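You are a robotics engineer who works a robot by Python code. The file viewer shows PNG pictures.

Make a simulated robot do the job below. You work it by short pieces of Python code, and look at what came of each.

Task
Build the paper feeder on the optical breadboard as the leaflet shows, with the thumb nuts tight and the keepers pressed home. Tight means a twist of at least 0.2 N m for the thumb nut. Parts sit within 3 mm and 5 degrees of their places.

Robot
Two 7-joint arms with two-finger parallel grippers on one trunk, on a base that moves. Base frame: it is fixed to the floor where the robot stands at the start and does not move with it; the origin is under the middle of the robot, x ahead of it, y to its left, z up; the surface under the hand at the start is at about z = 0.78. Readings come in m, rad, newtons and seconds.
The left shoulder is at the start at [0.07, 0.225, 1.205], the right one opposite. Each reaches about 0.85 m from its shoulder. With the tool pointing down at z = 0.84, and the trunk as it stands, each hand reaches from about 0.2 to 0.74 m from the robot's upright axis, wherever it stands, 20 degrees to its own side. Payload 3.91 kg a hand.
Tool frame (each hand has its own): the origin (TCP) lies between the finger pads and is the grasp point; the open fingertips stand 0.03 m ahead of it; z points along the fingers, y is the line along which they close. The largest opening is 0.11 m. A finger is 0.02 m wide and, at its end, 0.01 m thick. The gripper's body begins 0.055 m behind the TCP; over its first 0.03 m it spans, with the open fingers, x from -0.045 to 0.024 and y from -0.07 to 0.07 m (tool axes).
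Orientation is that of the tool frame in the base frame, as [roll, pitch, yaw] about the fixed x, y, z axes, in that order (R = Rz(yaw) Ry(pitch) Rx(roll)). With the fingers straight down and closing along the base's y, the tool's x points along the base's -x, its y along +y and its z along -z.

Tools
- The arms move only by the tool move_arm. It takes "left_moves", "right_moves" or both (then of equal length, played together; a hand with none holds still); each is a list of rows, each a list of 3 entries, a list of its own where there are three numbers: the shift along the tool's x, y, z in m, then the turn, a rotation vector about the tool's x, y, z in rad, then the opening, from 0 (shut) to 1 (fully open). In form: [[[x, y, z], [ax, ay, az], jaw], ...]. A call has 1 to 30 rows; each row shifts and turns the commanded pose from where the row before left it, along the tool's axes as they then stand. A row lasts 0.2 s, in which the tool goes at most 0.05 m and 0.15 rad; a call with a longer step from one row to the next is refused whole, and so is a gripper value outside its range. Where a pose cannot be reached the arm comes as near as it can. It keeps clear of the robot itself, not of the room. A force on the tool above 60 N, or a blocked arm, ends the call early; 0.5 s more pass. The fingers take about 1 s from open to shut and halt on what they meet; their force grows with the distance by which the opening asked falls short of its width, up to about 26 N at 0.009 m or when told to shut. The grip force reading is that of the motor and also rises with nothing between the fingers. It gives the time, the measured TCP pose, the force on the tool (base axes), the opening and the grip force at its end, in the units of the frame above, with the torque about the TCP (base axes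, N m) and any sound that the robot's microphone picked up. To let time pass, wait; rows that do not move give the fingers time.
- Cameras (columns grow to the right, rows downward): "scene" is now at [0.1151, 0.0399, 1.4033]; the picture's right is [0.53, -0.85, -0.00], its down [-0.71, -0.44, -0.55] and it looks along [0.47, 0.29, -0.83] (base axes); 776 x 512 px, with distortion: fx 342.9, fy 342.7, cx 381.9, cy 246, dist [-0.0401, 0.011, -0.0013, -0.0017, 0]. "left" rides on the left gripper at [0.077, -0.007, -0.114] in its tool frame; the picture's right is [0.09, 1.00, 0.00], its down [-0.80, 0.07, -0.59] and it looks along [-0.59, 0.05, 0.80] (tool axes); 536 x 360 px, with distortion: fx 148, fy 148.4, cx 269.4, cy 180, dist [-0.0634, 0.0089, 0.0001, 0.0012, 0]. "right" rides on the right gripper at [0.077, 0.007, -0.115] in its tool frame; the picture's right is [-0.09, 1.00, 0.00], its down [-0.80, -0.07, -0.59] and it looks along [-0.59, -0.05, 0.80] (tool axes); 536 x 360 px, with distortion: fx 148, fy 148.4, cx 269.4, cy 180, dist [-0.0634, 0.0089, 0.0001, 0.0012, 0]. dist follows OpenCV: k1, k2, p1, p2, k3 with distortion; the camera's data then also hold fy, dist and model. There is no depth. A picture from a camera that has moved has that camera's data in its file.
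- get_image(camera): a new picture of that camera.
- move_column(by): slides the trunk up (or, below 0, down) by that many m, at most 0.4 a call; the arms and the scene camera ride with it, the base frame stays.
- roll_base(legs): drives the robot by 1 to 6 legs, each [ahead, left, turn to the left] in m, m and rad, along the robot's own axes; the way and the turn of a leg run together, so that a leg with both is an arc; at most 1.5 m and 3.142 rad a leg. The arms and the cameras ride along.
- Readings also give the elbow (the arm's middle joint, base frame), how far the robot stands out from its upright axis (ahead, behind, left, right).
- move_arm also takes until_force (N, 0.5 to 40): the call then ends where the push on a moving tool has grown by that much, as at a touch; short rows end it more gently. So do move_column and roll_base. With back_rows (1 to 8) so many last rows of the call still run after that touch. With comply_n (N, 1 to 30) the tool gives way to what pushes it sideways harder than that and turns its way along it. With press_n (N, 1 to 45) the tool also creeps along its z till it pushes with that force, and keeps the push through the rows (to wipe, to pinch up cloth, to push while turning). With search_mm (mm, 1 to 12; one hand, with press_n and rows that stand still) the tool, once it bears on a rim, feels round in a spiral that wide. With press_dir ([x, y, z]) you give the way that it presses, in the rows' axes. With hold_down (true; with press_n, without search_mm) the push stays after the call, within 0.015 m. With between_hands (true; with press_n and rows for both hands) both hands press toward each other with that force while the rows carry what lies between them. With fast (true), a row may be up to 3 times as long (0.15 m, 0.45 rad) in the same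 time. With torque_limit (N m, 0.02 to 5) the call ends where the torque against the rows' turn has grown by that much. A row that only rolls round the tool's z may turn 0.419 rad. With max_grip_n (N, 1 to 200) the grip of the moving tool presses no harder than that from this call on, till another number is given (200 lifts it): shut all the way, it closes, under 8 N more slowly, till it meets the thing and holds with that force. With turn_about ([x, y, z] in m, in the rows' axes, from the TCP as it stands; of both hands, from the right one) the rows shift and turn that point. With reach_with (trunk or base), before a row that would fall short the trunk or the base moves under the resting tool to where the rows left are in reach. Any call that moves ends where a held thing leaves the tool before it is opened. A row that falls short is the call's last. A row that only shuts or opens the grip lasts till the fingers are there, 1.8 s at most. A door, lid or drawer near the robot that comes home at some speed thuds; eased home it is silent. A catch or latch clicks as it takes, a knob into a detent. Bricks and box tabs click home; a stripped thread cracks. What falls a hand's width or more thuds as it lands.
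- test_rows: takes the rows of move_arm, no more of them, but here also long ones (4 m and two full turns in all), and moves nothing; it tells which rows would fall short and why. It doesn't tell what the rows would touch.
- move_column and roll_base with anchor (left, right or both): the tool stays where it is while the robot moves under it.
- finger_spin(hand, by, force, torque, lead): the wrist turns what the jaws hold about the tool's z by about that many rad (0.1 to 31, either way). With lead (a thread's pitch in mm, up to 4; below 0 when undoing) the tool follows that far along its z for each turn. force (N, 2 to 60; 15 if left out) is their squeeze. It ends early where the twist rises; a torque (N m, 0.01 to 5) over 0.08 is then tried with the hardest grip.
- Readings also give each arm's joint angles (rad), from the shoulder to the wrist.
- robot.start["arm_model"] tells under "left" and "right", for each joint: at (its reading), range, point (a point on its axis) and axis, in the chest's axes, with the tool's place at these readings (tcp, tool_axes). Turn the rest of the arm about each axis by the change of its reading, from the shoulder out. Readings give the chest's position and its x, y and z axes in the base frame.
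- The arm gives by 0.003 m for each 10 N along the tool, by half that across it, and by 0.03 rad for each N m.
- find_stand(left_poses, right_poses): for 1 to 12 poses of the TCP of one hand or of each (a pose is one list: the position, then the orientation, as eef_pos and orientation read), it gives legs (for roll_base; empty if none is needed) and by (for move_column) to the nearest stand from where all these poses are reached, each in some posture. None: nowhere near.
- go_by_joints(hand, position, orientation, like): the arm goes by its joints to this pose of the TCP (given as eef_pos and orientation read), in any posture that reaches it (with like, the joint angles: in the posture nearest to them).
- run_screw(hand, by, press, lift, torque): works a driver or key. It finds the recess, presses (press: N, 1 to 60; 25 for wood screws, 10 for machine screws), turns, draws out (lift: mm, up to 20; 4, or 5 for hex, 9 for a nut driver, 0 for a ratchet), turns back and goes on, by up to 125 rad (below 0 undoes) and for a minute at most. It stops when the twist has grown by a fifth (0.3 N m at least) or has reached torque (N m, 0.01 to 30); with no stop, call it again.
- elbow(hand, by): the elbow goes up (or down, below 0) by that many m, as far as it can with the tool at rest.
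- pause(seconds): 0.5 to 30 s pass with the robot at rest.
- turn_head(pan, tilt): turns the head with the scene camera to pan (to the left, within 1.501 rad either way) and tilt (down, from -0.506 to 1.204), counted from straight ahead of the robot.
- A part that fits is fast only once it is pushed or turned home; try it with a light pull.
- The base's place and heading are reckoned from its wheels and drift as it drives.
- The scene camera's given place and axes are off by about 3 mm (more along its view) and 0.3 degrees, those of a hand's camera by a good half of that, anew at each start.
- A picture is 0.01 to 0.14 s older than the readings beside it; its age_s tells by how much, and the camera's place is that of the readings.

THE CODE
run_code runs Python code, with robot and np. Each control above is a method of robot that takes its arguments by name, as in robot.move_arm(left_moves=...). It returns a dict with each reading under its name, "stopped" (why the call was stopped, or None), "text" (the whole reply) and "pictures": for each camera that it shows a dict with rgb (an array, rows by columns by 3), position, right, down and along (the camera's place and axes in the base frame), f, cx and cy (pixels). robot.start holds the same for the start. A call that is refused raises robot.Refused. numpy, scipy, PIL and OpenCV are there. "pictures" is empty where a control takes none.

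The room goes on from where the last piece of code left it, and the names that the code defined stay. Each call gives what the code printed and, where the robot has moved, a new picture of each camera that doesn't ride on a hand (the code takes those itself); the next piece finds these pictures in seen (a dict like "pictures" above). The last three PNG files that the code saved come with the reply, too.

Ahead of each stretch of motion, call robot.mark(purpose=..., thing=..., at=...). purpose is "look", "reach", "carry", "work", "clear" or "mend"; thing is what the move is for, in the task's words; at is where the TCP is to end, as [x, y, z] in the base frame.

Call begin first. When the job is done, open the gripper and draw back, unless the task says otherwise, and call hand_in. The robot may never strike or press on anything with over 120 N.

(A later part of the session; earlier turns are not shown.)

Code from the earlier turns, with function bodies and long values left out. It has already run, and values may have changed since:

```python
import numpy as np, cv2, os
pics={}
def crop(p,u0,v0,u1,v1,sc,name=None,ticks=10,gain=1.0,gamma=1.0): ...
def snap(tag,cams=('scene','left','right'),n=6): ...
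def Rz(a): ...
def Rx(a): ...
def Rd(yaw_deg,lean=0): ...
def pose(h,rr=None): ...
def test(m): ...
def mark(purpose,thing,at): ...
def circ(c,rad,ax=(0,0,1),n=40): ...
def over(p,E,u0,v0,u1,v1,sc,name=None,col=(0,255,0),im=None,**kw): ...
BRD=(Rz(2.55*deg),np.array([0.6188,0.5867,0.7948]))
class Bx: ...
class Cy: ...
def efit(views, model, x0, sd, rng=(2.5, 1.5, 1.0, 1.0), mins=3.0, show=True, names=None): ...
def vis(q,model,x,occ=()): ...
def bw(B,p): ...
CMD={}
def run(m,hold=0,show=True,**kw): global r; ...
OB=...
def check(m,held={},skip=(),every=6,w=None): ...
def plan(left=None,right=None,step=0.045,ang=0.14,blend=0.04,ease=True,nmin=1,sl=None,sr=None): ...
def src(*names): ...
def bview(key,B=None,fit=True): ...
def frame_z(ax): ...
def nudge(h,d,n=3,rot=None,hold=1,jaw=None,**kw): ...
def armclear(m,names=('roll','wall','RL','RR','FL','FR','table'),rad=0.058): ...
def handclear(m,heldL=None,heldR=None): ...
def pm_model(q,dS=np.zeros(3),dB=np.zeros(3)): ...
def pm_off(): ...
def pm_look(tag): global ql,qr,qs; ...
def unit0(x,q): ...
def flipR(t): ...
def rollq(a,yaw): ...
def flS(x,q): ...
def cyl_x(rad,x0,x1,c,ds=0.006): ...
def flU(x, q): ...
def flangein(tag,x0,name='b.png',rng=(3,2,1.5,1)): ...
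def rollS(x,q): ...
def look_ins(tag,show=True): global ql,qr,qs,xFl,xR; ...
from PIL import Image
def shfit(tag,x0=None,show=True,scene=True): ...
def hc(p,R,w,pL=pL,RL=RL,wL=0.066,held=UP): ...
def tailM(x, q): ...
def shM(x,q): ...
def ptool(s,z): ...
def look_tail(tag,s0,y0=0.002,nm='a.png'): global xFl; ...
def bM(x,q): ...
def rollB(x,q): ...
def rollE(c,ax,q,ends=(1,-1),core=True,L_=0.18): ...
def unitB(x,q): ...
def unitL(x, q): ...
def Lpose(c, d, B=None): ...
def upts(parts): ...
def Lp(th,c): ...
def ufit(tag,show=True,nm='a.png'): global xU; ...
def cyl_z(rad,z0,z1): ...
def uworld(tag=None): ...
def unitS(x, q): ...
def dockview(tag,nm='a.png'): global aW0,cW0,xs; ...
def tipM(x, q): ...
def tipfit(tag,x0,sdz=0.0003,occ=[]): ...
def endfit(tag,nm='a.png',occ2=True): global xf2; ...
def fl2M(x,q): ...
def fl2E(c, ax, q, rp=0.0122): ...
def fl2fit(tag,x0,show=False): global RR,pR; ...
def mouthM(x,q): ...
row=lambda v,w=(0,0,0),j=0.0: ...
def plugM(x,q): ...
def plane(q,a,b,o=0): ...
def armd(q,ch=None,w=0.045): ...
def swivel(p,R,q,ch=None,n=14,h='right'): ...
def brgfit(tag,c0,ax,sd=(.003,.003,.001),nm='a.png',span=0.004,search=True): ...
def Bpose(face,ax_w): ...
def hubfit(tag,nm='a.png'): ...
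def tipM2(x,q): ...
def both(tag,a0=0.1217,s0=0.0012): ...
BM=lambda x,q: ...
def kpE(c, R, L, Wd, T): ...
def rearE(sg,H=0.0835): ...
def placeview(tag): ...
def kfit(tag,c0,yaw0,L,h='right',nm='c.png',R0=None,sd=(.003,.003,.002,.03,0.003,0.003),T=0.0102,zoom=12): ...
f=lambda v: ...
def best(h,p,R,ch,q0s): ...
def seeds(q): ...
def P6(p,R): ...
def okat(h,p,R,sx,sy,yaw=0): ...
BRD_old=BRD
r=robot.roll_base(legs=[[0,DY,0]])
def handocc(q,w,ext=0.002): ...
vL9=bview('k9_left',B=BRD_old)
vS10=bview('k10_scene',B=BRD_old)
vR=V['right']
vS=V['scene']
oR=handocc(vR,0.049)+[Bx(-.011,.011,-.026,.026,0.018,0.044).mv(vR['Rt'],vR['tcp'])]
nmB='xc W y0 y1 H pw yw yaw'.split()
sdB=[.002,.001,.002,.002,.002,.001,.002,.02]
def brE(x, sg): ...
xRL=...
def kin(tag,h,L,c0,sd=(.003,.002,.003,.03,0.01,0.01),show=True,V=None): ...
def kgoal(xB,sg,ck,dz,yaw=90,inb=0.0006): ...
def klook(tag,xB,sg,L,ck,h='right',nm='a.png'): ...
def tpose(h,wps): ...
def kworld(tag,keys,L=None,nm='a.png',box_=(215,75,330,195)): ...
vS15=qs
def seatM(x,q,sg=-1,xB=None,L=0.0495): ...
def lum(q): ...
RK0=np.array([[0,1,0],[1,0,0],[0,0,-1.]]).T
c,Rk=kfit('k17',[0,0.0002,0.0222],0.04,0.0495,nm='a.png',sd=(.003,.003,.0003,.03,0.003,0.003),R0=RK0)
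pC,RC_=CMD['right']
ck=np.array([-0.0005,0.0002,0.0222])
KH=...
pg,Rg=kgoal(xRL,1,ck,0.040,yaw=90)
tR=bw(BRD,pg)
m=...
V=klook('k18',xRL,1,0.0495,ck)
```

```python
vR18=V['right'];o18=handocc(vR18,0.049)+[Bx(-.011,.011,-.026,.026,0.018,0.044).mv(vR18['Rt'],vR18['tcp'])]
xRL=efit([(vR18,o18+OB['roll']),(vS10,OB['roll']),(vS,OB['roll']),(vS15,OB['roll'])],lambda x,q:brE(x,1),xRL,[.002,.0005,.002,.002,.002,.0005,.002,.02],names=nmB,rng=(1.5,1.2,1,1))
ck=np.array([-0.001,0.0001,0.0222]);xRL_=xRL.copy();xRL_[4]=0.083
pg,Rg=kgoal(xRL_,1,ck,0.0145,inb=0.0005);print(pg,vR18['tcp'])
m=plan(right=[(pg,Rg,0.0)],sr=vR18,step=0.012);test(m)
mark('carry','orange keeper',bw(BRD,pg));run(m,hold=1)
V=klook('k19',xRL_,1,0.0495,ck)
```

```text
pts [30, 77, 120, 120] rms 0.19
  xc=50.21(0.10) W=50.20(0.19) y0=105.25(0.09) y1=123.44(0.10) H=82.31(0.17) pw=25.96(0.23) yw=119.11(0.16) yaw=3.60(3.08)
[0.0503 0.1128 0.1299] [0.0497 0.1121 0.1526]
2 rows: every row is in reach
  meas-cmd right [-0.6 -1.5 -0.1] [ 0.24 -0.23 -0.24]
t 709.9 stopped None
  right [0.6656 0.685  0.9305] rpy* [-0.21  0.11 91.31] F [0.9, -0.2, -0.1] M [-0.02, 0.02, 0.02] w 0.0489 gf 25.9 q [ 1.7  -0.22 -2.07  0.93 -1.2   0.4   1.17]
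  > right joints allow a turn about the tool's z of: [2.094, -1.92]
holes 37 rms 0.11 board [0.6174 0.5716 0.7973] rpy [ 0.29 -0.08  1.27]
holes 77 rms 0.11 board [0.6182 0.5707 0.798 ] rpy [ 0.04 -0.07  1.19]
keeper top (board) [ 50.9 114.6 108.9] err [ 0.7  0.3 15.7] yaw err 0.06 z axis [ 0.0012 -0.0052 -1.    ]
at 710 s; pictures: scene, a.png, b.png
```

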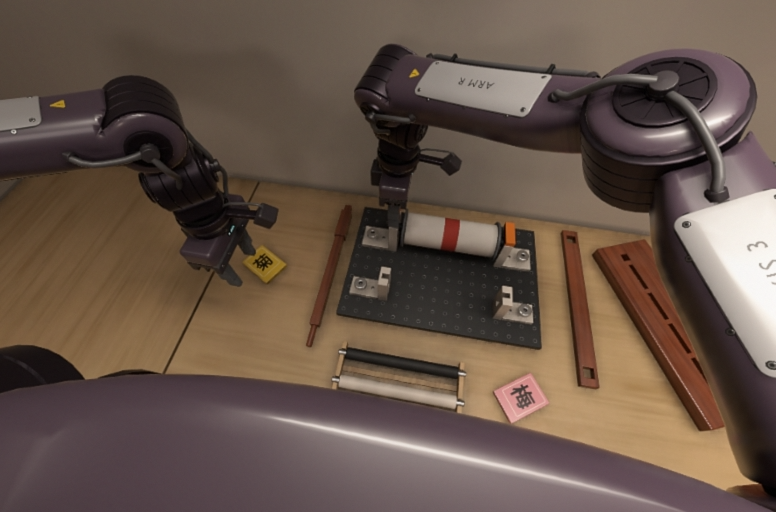

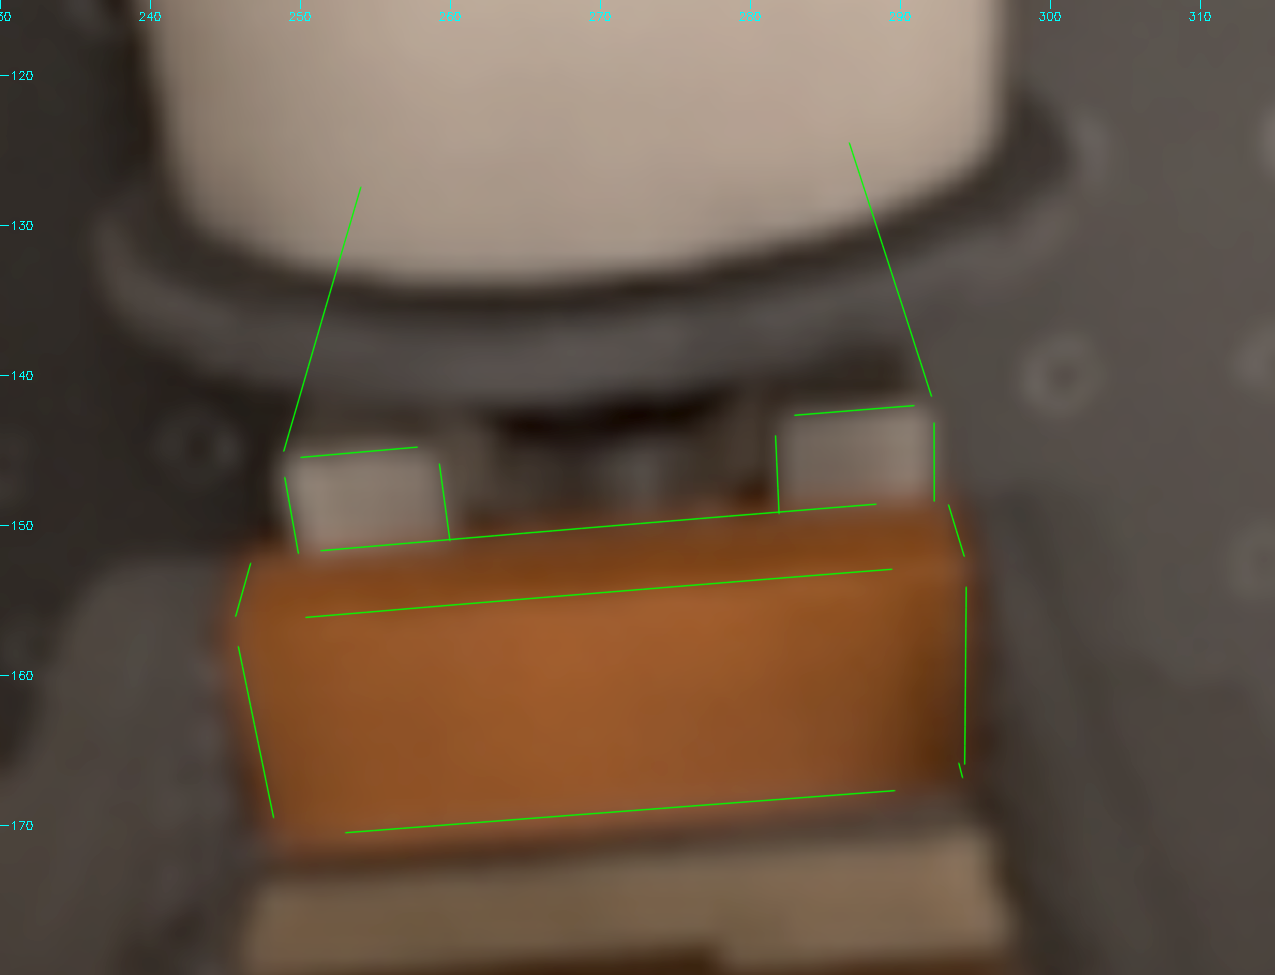

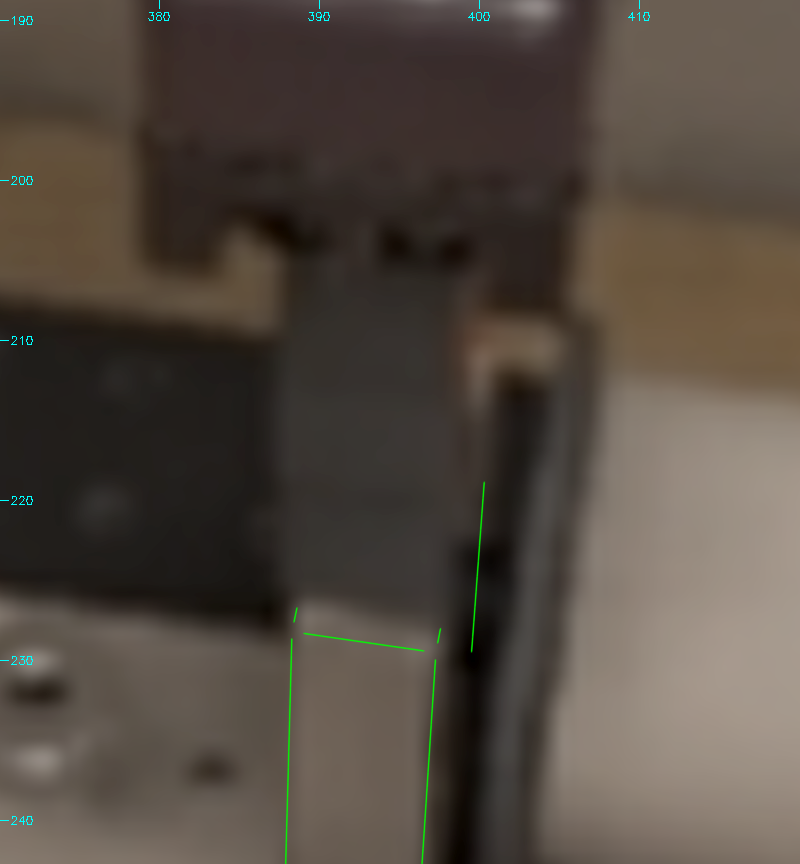

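```python
Rt=V['right']['Rt'];mark('work','orange keeper',pose('right')[0]-[0,0,0.0157])
rows=[row(Rt.T@[-0.0006,-0.0009,-0.002])]+[row(Rt.T@[0,0,-0.002])]*9+[row([0,0,0])]*2
run({'right_moves':rows},until_force=11)
V=klook('k20',xRL_,1,0.0495,ck)
```

```text
meas-cmd right [-0.8  0.6  1.5] [ 0.4   0.19 -0.13]
t 712.5 stopped None
  right [0.6648 0.6862 0.9121] rpy* [ 0.21 -0.06 91.42] F [-2.1, 3.0, 7.3] M [-0.04, 0.22, -0.01] w 0.0489 gf 25.9 q [ 1.66 -0.24 -2.09  0.89 -1.18  0.4   1.16]
  > right joints allow a turn about the tool's z of: [2.094, -1.745]
  > heard: snap
holes 33 rms 0.36 board [0.6168 0.5725 0.797 ] rpy [0.24 0.03 1.18]
holes 76 rms 0.10 board [0.6182 0.5706 0.798 ] rpy [ 0.06 -0.11  1.2 ]
keeper top (board) [ 49.8 114.8  92.6] err [-0.4  0.5 -0.6] yaw err 0.12 z axis [-0.0014 -0.0033 -1.    ]
at 713 s; pictures: scene, a.png, b.png
```

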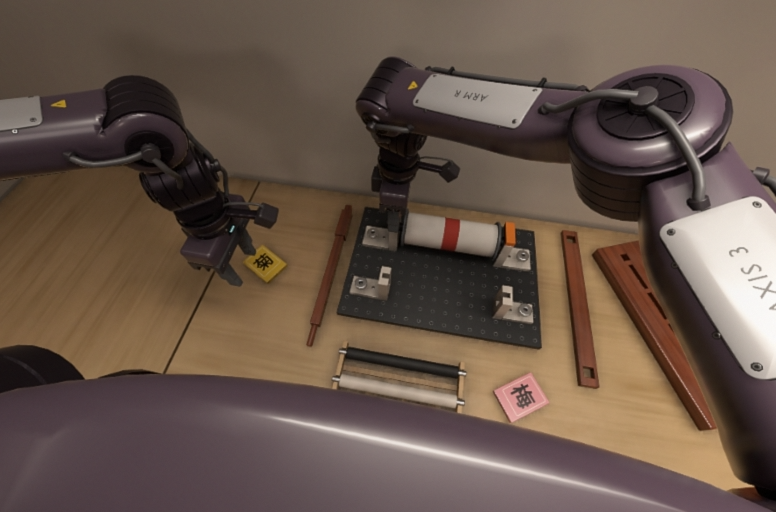

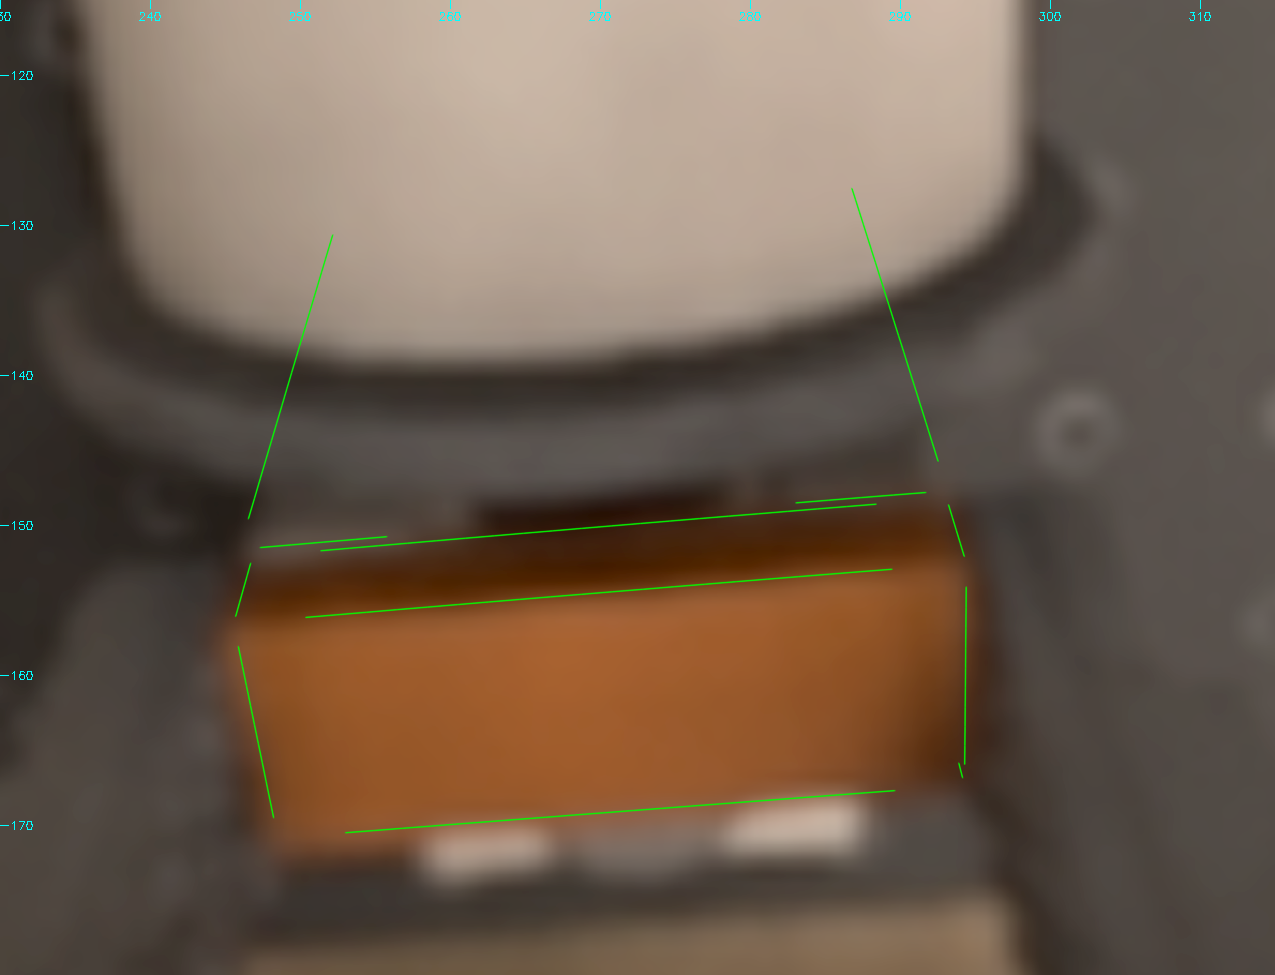

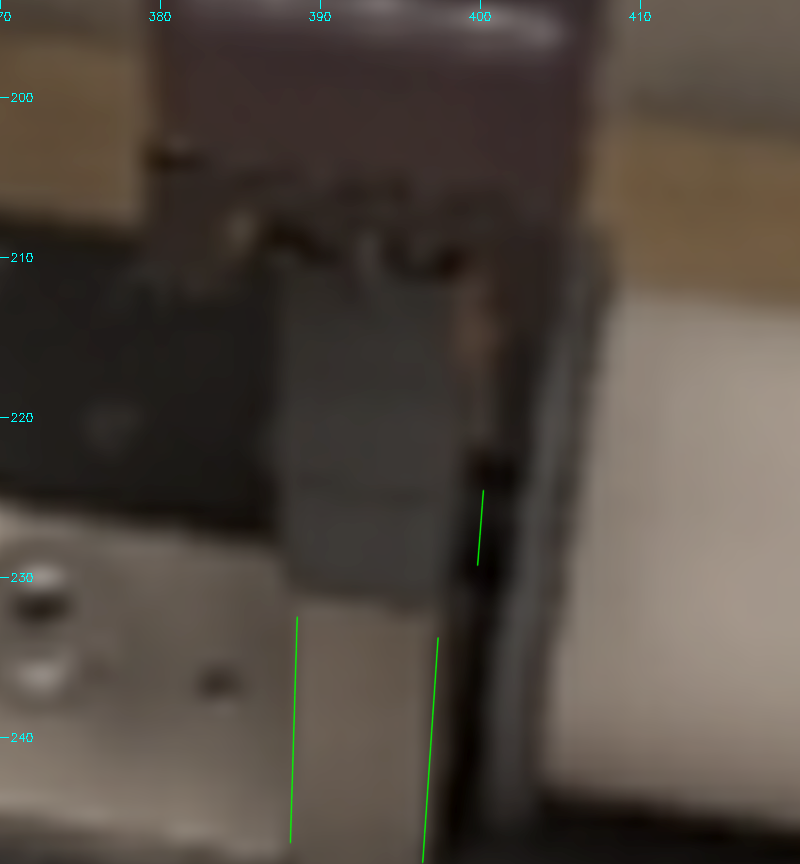

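```python
z0=pose('right')[0][2]
nudge('right',np.array([0,0,0.0045]),n=2,hold=3);print(r['right_mean force'],pose('right')[0][2]-z0)
snap('k21');vS21=bview('k21_scene')
crop(vS15,320,330,480,420,9.5,gamma=0.8,name='a.png')
crop(vR18,380,0,536,160,7,gamma=0.8,name='b.png')
crop(vR,370,120,480,230,10,gamma=0.8,name='c.png');
```

```text
meas-cmd right [-0.9  0.6 -2.9] [ 0.4   0.19 -0.13]
t 713.6 stopped None
  right [0.6647 0.6862 0.9122] rpy* [ 0.21 -0.06 91.42] F [0.7, 3.8, -2.5] M [-0.05, 0.11, -0.03] w 0.0489 gf 25.7 q [ 1.66 -0.23 -2.08  0.91 -1.18  0.39  1.17]
  > right joints allow a turn about the tool's z of: [2.094, -1.92]
[0.85, 4.33, -2.34] 9.999999999998899e-05
holes 76 rms 0.11 board [0.6183 0.5706 0.7979] rpy [ 0.07 -0.12  1.2 ]
at 714 s; pictures: scene, a.png, b.png, c.png
```

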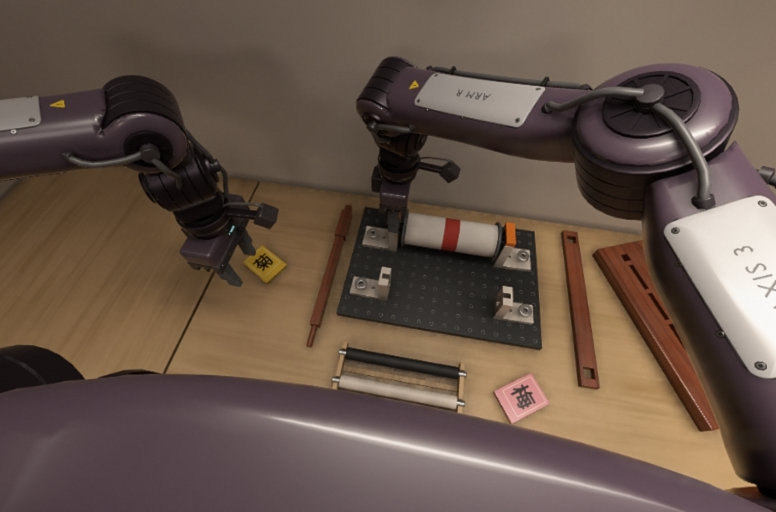

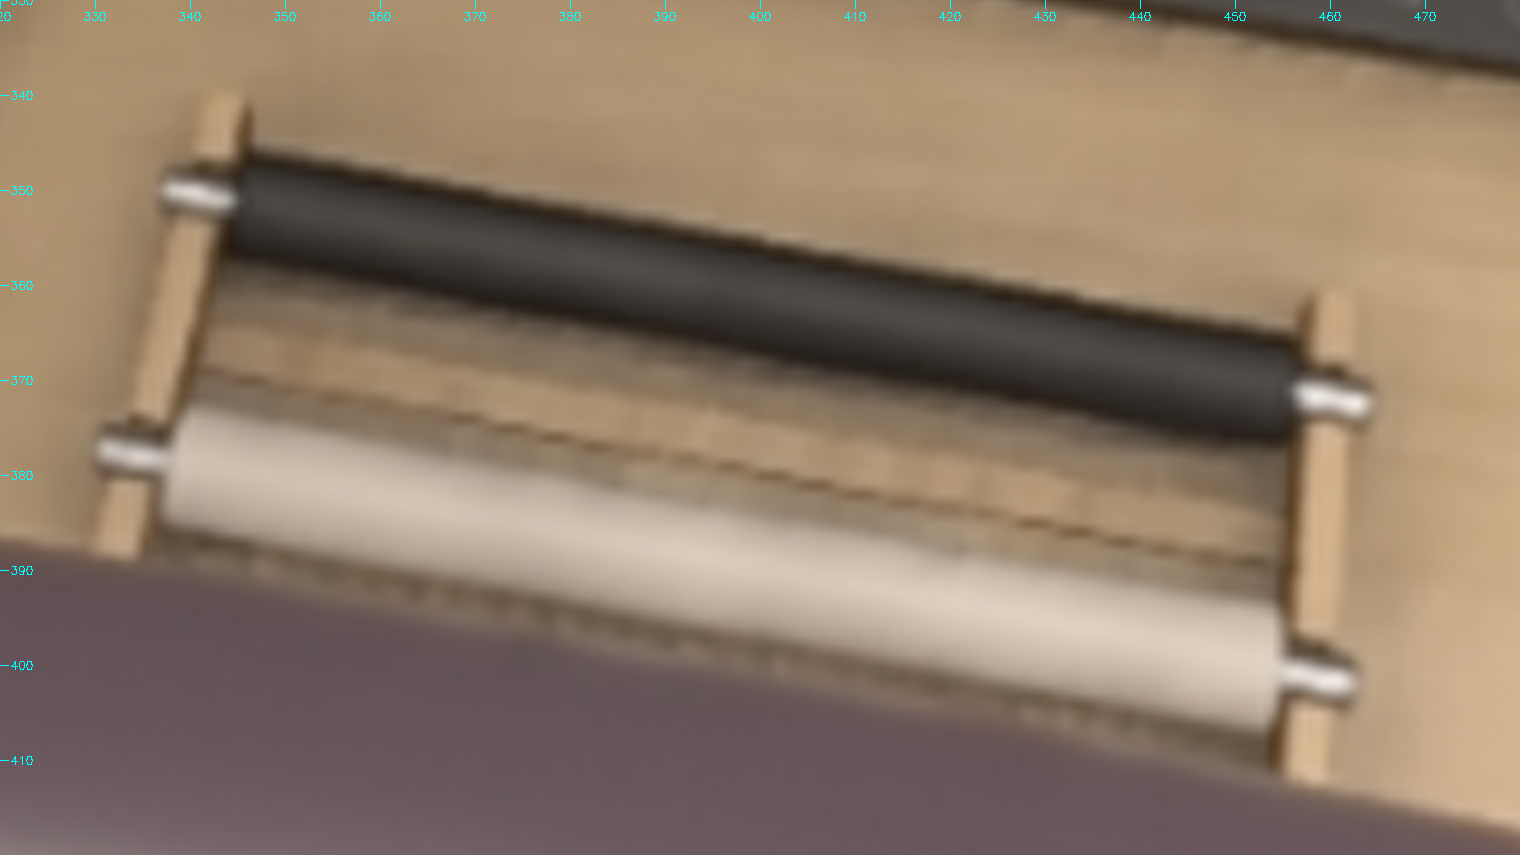

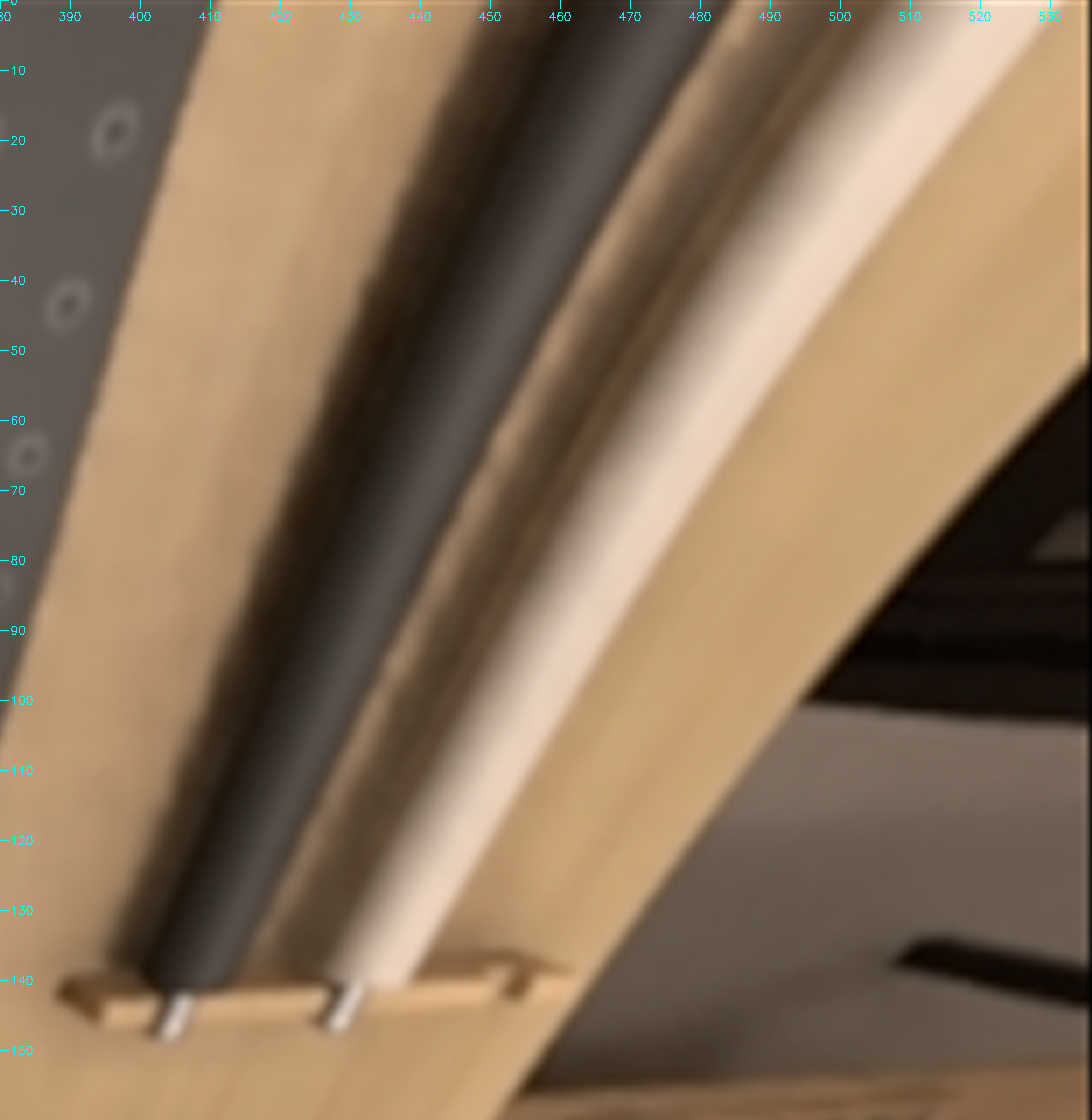

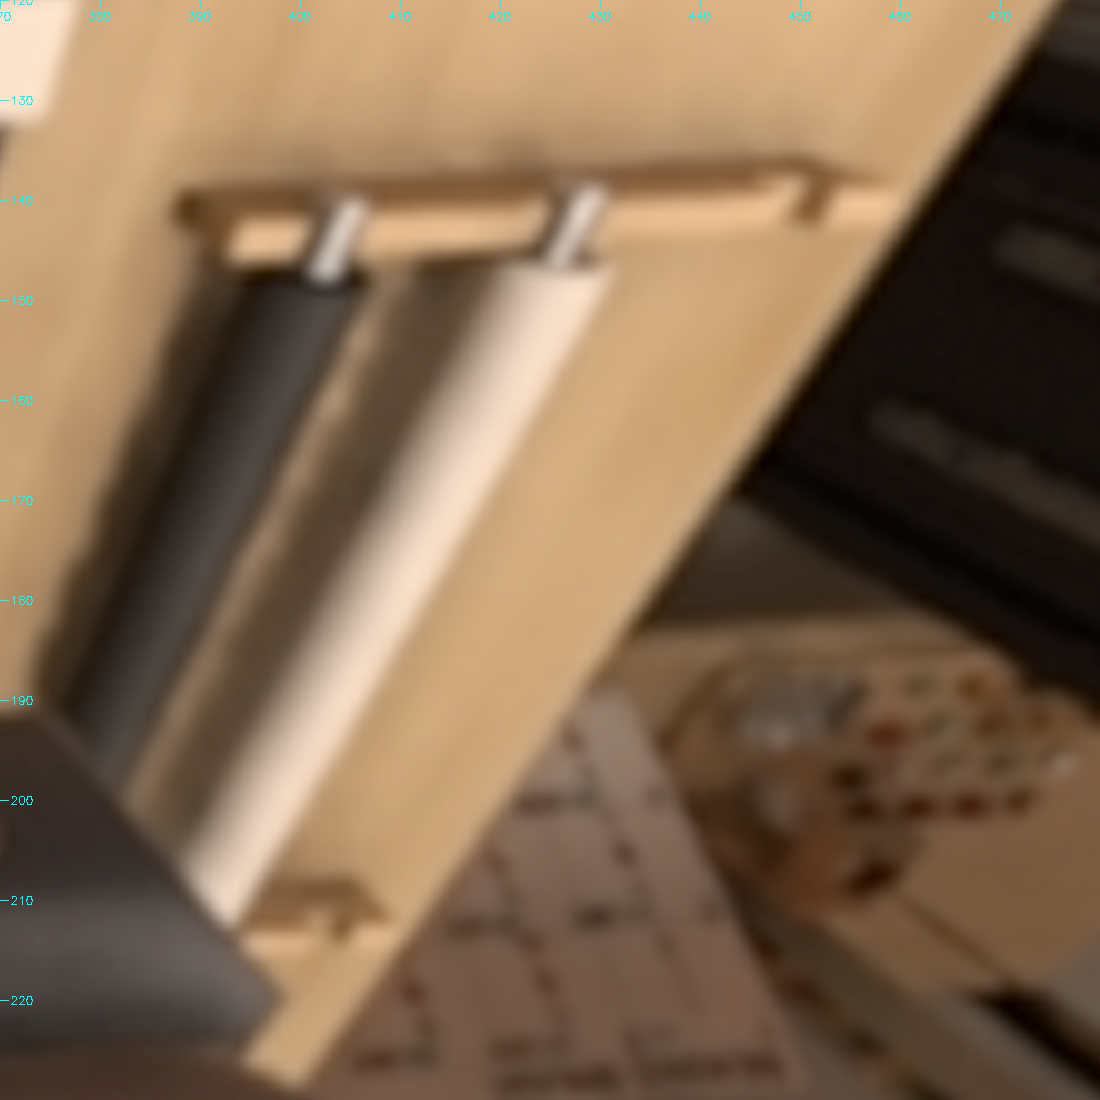

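```python
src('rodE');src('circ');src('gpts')
def rolE(c,a,q,Rb=0.010,Lb=0.1025,Rj=0.004,Lj=0.117,jsil=True):
    F=frame_z(a);E=[]
    def sil(s0,s1,rad,n):
        v=q['position']-c;v=v-a*(v@a);D=np.linalg.norm(v);v/=D;u=np.cross(a,v);cs=rad/D;sn=np.sqrt(1-cs*cs);s=np.linspace(s0,s1,n)[:,None]
        return [c+s*a+rad*(cs*v+k*sn*u) for k in(1,-1)]
    E+=sil(-Lb+0.004,Lb-0.004,Rb,60)
    if jsil: E+=sil(Lb+0.003,Lj-0.002,Rj,6)+sil(-Lj+0.002,-Lb-0.003,Rj,6)
    for s in(1,-1): E+=circ(c+s*Lb*a,Rb,a,n=33)+circ(c+s*Lj*a,Rj,a,n=17)
    return E,[Cy(Rb-0.0003,-Lb+0.0002,Lb-0.0002,F,c),Cy(Rj-0.0003,-Lj+0.0002,Lj-0.0002,F,c)]
def rolM(x,q): return rolE(x[:3],Rz(x[3])@Rx(x[4])@[0,1,0],q,*x[5:9],jsil=False)
nmR='x y z yaw pitch Rb Lb Rj Lj'.split();XR={}
for k,x0 in(('white',-0.260),('black',-0.210)):
    XR[k]=efit([(vS15,[]),(vS10,[]),(vR18,o18),(vR,oR),(vL9,handocc(vL9,0.094))],rolM,[x0,0.0595,0.002,0,0,0.010,0.1025,0.004,0.117],[.003,.003,.003,.02,.002,.001,.002,.0001,.002],names=nmR,rng=(2,1.5,1,1))
f=lambda q:sum([vis(q,lambda x,q:rolE(x[:3],Rz(x[3])@Rx(x[4])@[0,1,0],q,*x[5:9]),XR[k]) for k in XR],[])
over(vS15,f(vS15),320,330,480,420,9.5,gamma=0.8,name='a.png');over(vR,f(vR),370,120,480,230,10,gamma=0.8,name='c.png');over(vR18,f(vR18),380,0,536,160,7,gamma=0.8,name='b.png');
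```

```text
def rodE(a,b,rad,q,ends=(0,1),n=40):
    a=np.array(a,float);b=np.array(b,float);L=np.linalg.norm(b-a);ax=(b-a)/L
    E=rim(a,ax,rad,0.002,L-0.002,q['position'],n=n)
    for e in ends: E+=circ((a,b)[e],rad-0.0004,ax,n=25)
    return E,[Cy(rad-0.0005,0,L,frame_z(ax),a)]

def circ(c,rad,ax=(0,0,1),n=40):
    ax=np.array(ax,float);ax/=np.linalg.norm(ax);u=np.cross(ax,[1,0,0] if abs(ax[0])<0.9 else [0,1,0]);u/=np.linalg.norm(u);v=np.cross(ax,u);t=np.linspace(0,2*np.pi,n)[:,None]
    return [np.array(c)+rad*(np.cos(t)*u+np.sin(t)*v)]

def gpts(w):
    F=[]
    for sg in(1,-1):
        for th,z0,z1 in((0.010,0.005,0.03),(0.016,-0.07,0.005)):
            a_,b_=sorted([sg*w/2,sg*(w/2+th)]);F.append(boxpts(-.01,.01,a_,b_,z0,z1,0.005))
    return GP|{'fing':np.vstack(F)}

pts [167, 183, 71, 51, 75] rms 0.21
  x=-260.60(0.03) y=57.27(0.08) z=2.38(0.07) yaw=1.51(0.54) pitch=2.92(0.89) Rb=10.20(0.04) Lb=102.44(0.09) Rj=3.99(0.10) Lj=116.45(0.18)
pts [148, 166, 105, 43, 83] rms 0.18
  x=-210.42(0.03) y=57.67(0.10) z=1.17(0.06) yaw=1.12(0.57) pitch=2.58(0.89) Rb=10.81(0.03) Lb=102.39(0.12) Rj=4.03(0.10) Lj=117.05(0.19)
at 714 s; pictures: a.png, c.png, b.png
```

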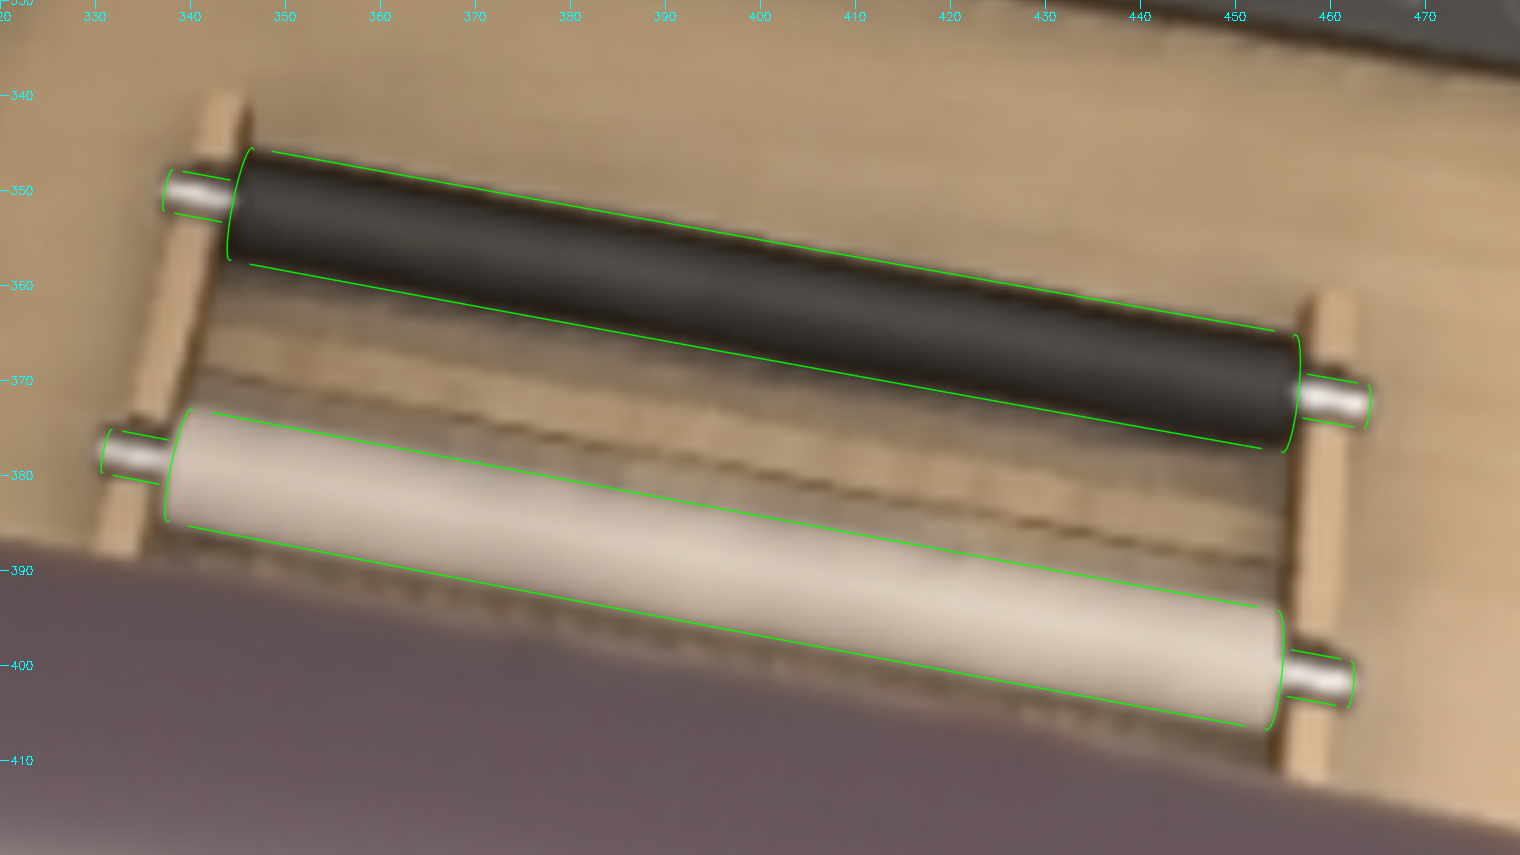

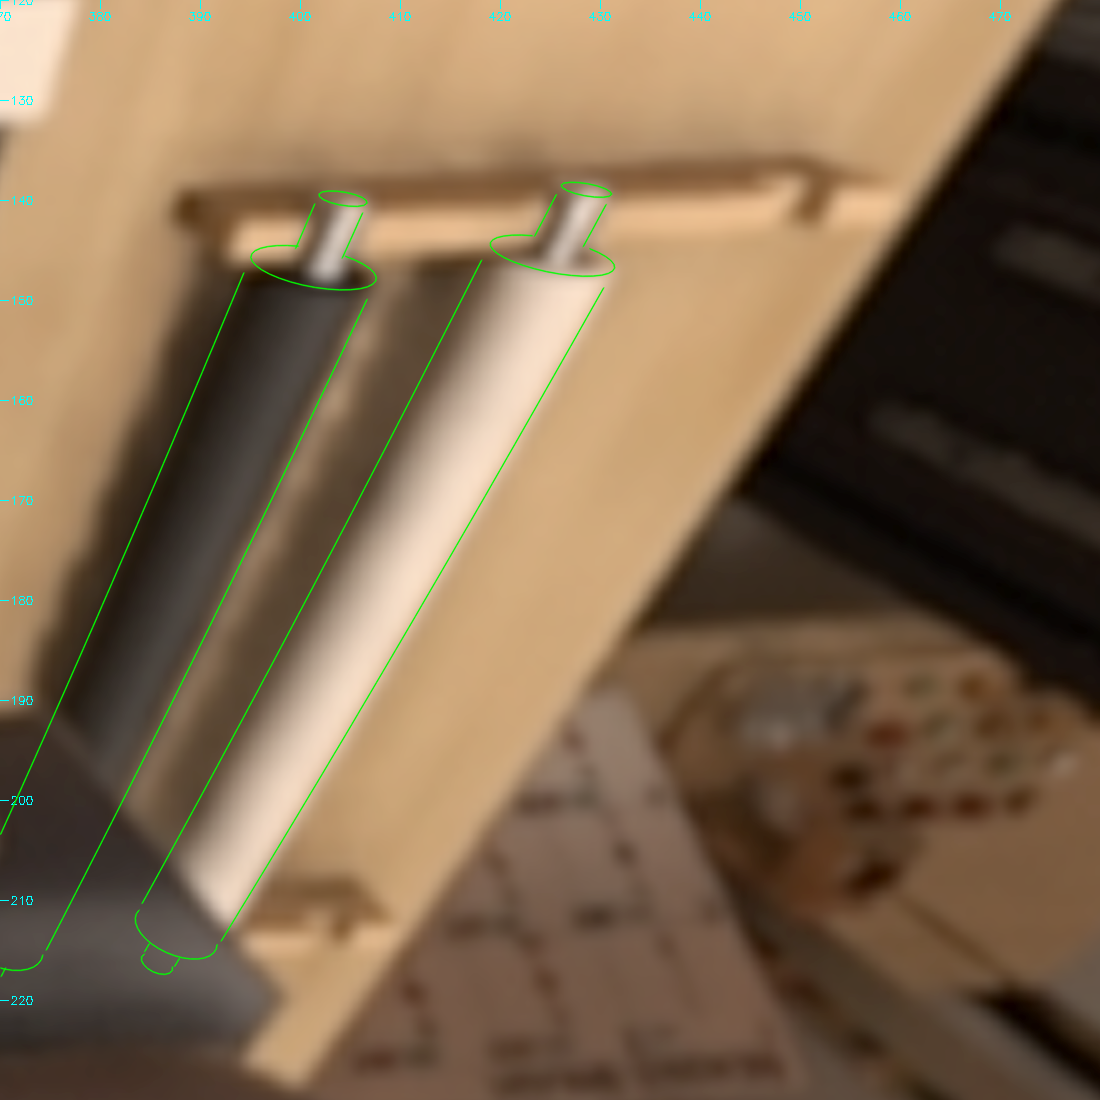

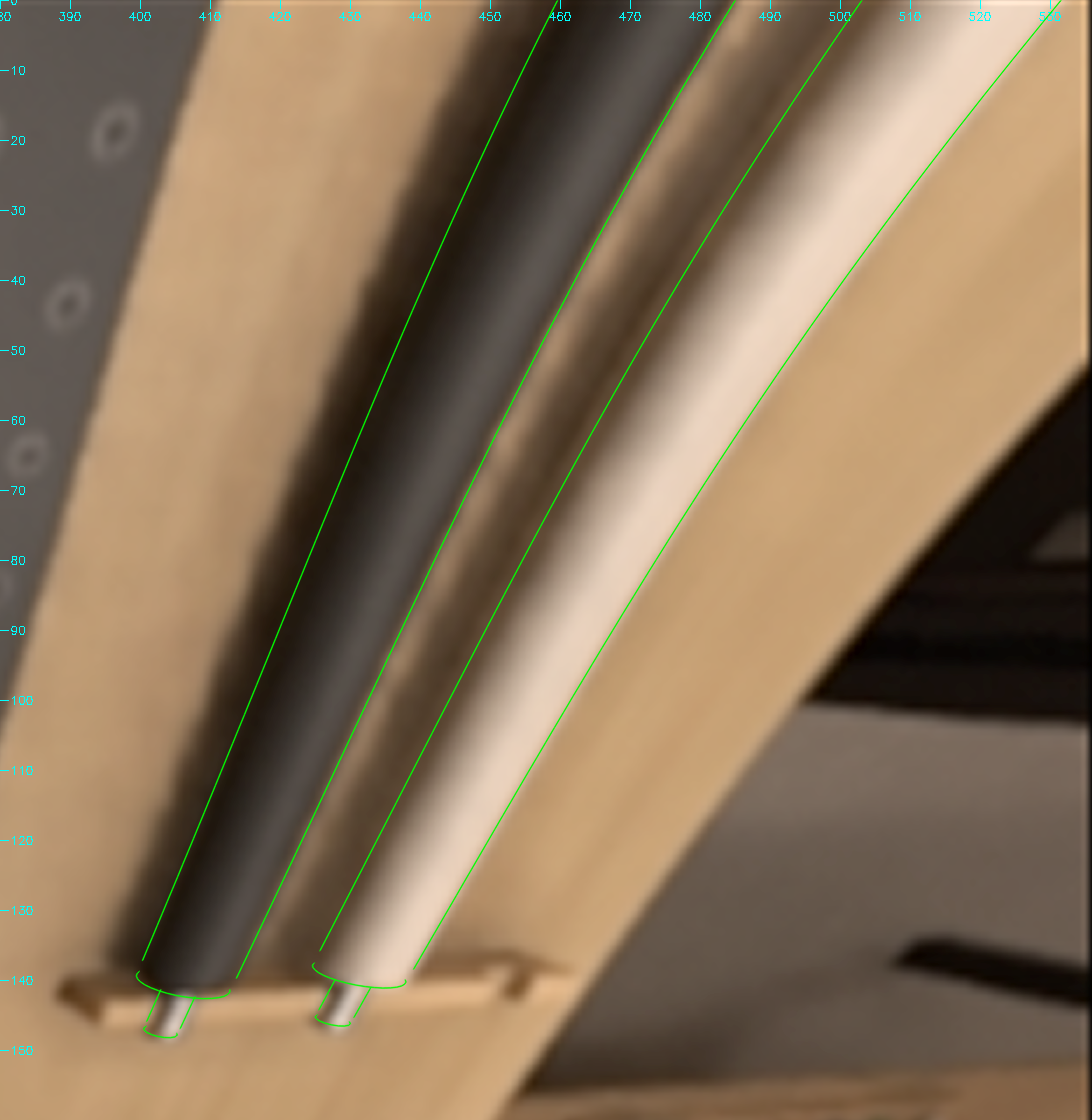

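```python
vLp=bview('p5_left',B=BRD_old);vR12=bview('k12_right');vR19=bview('k19_right')
xF0=[-0.075,0.0376,0.105,0.123,0.071,0.0095,0.1187,0]
xFR=efit([(vR,oR),(vR12,[]),(vL9,[]),(vLp,[]),(vS10,[]),(vS15,[])],lambda x,q:brE(x,-1),xF0,sdB,names=nmB,rng=(1.5,1.2,1,1))
xFL=efit([(vR18,o18),(vR19,[]),(vS,[]),(vS15,[])],lambda x,q:brE(x,1),xFR*[1,1,1,1,1,1,1,0],sdB,names=nmB,rng=(1.5,1.2,1,1))
over(vLp,vis(vLp,lambda x,q:brE(x,-1),xFR),360,0,510,85,10,gamma=0.7,name='a.png')
over(vR18,vis(vR18,lambda x,q:brE(x,1),xFL),320,105,390,165,16,gamma=0.7,name='b.png')
over(vS15,vis(vS15,lambda x,q:brE(x,-1),xFR),480,275,540,330,18,gamma=0.7,name='c.png');
```

```text
holes 42 rms 0.07 board [0.6171 0.5771 0.7987] rpy [0.04 0.14 1.34]
holes 37 rms 0.14 board [0.6174 0.572  0.7972] rpy [0.05 0.02 1.28]
holes 37 rms 0.11 board [0.6174 0.5716 0.7973] rpy [ 0.29 -0.08  1.27]
pts [116, 122, 112, 106, 124, 120] rms 0.21
  xc=-75.35(0.04) W=37.70(0.08) y0=104.85(0.04) y1=122.62(0.03) H=70.69(0.05) pw=9.87(0.12) yw=118.78(0.05) yaw=14.66(1.57)
pts [127, 128, 122, 116] rms 0.19
  xc=-75.27(0.06) W=37.88(0.13) y0=105.33(0.06) y1=123.20(0.07) H=70.85(0.09) pw=9.95(0.16) yw=119.02(0.13) yaw=-10.97(2.64)
at 714 s; pictures: a.png, b.png, c.png
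```

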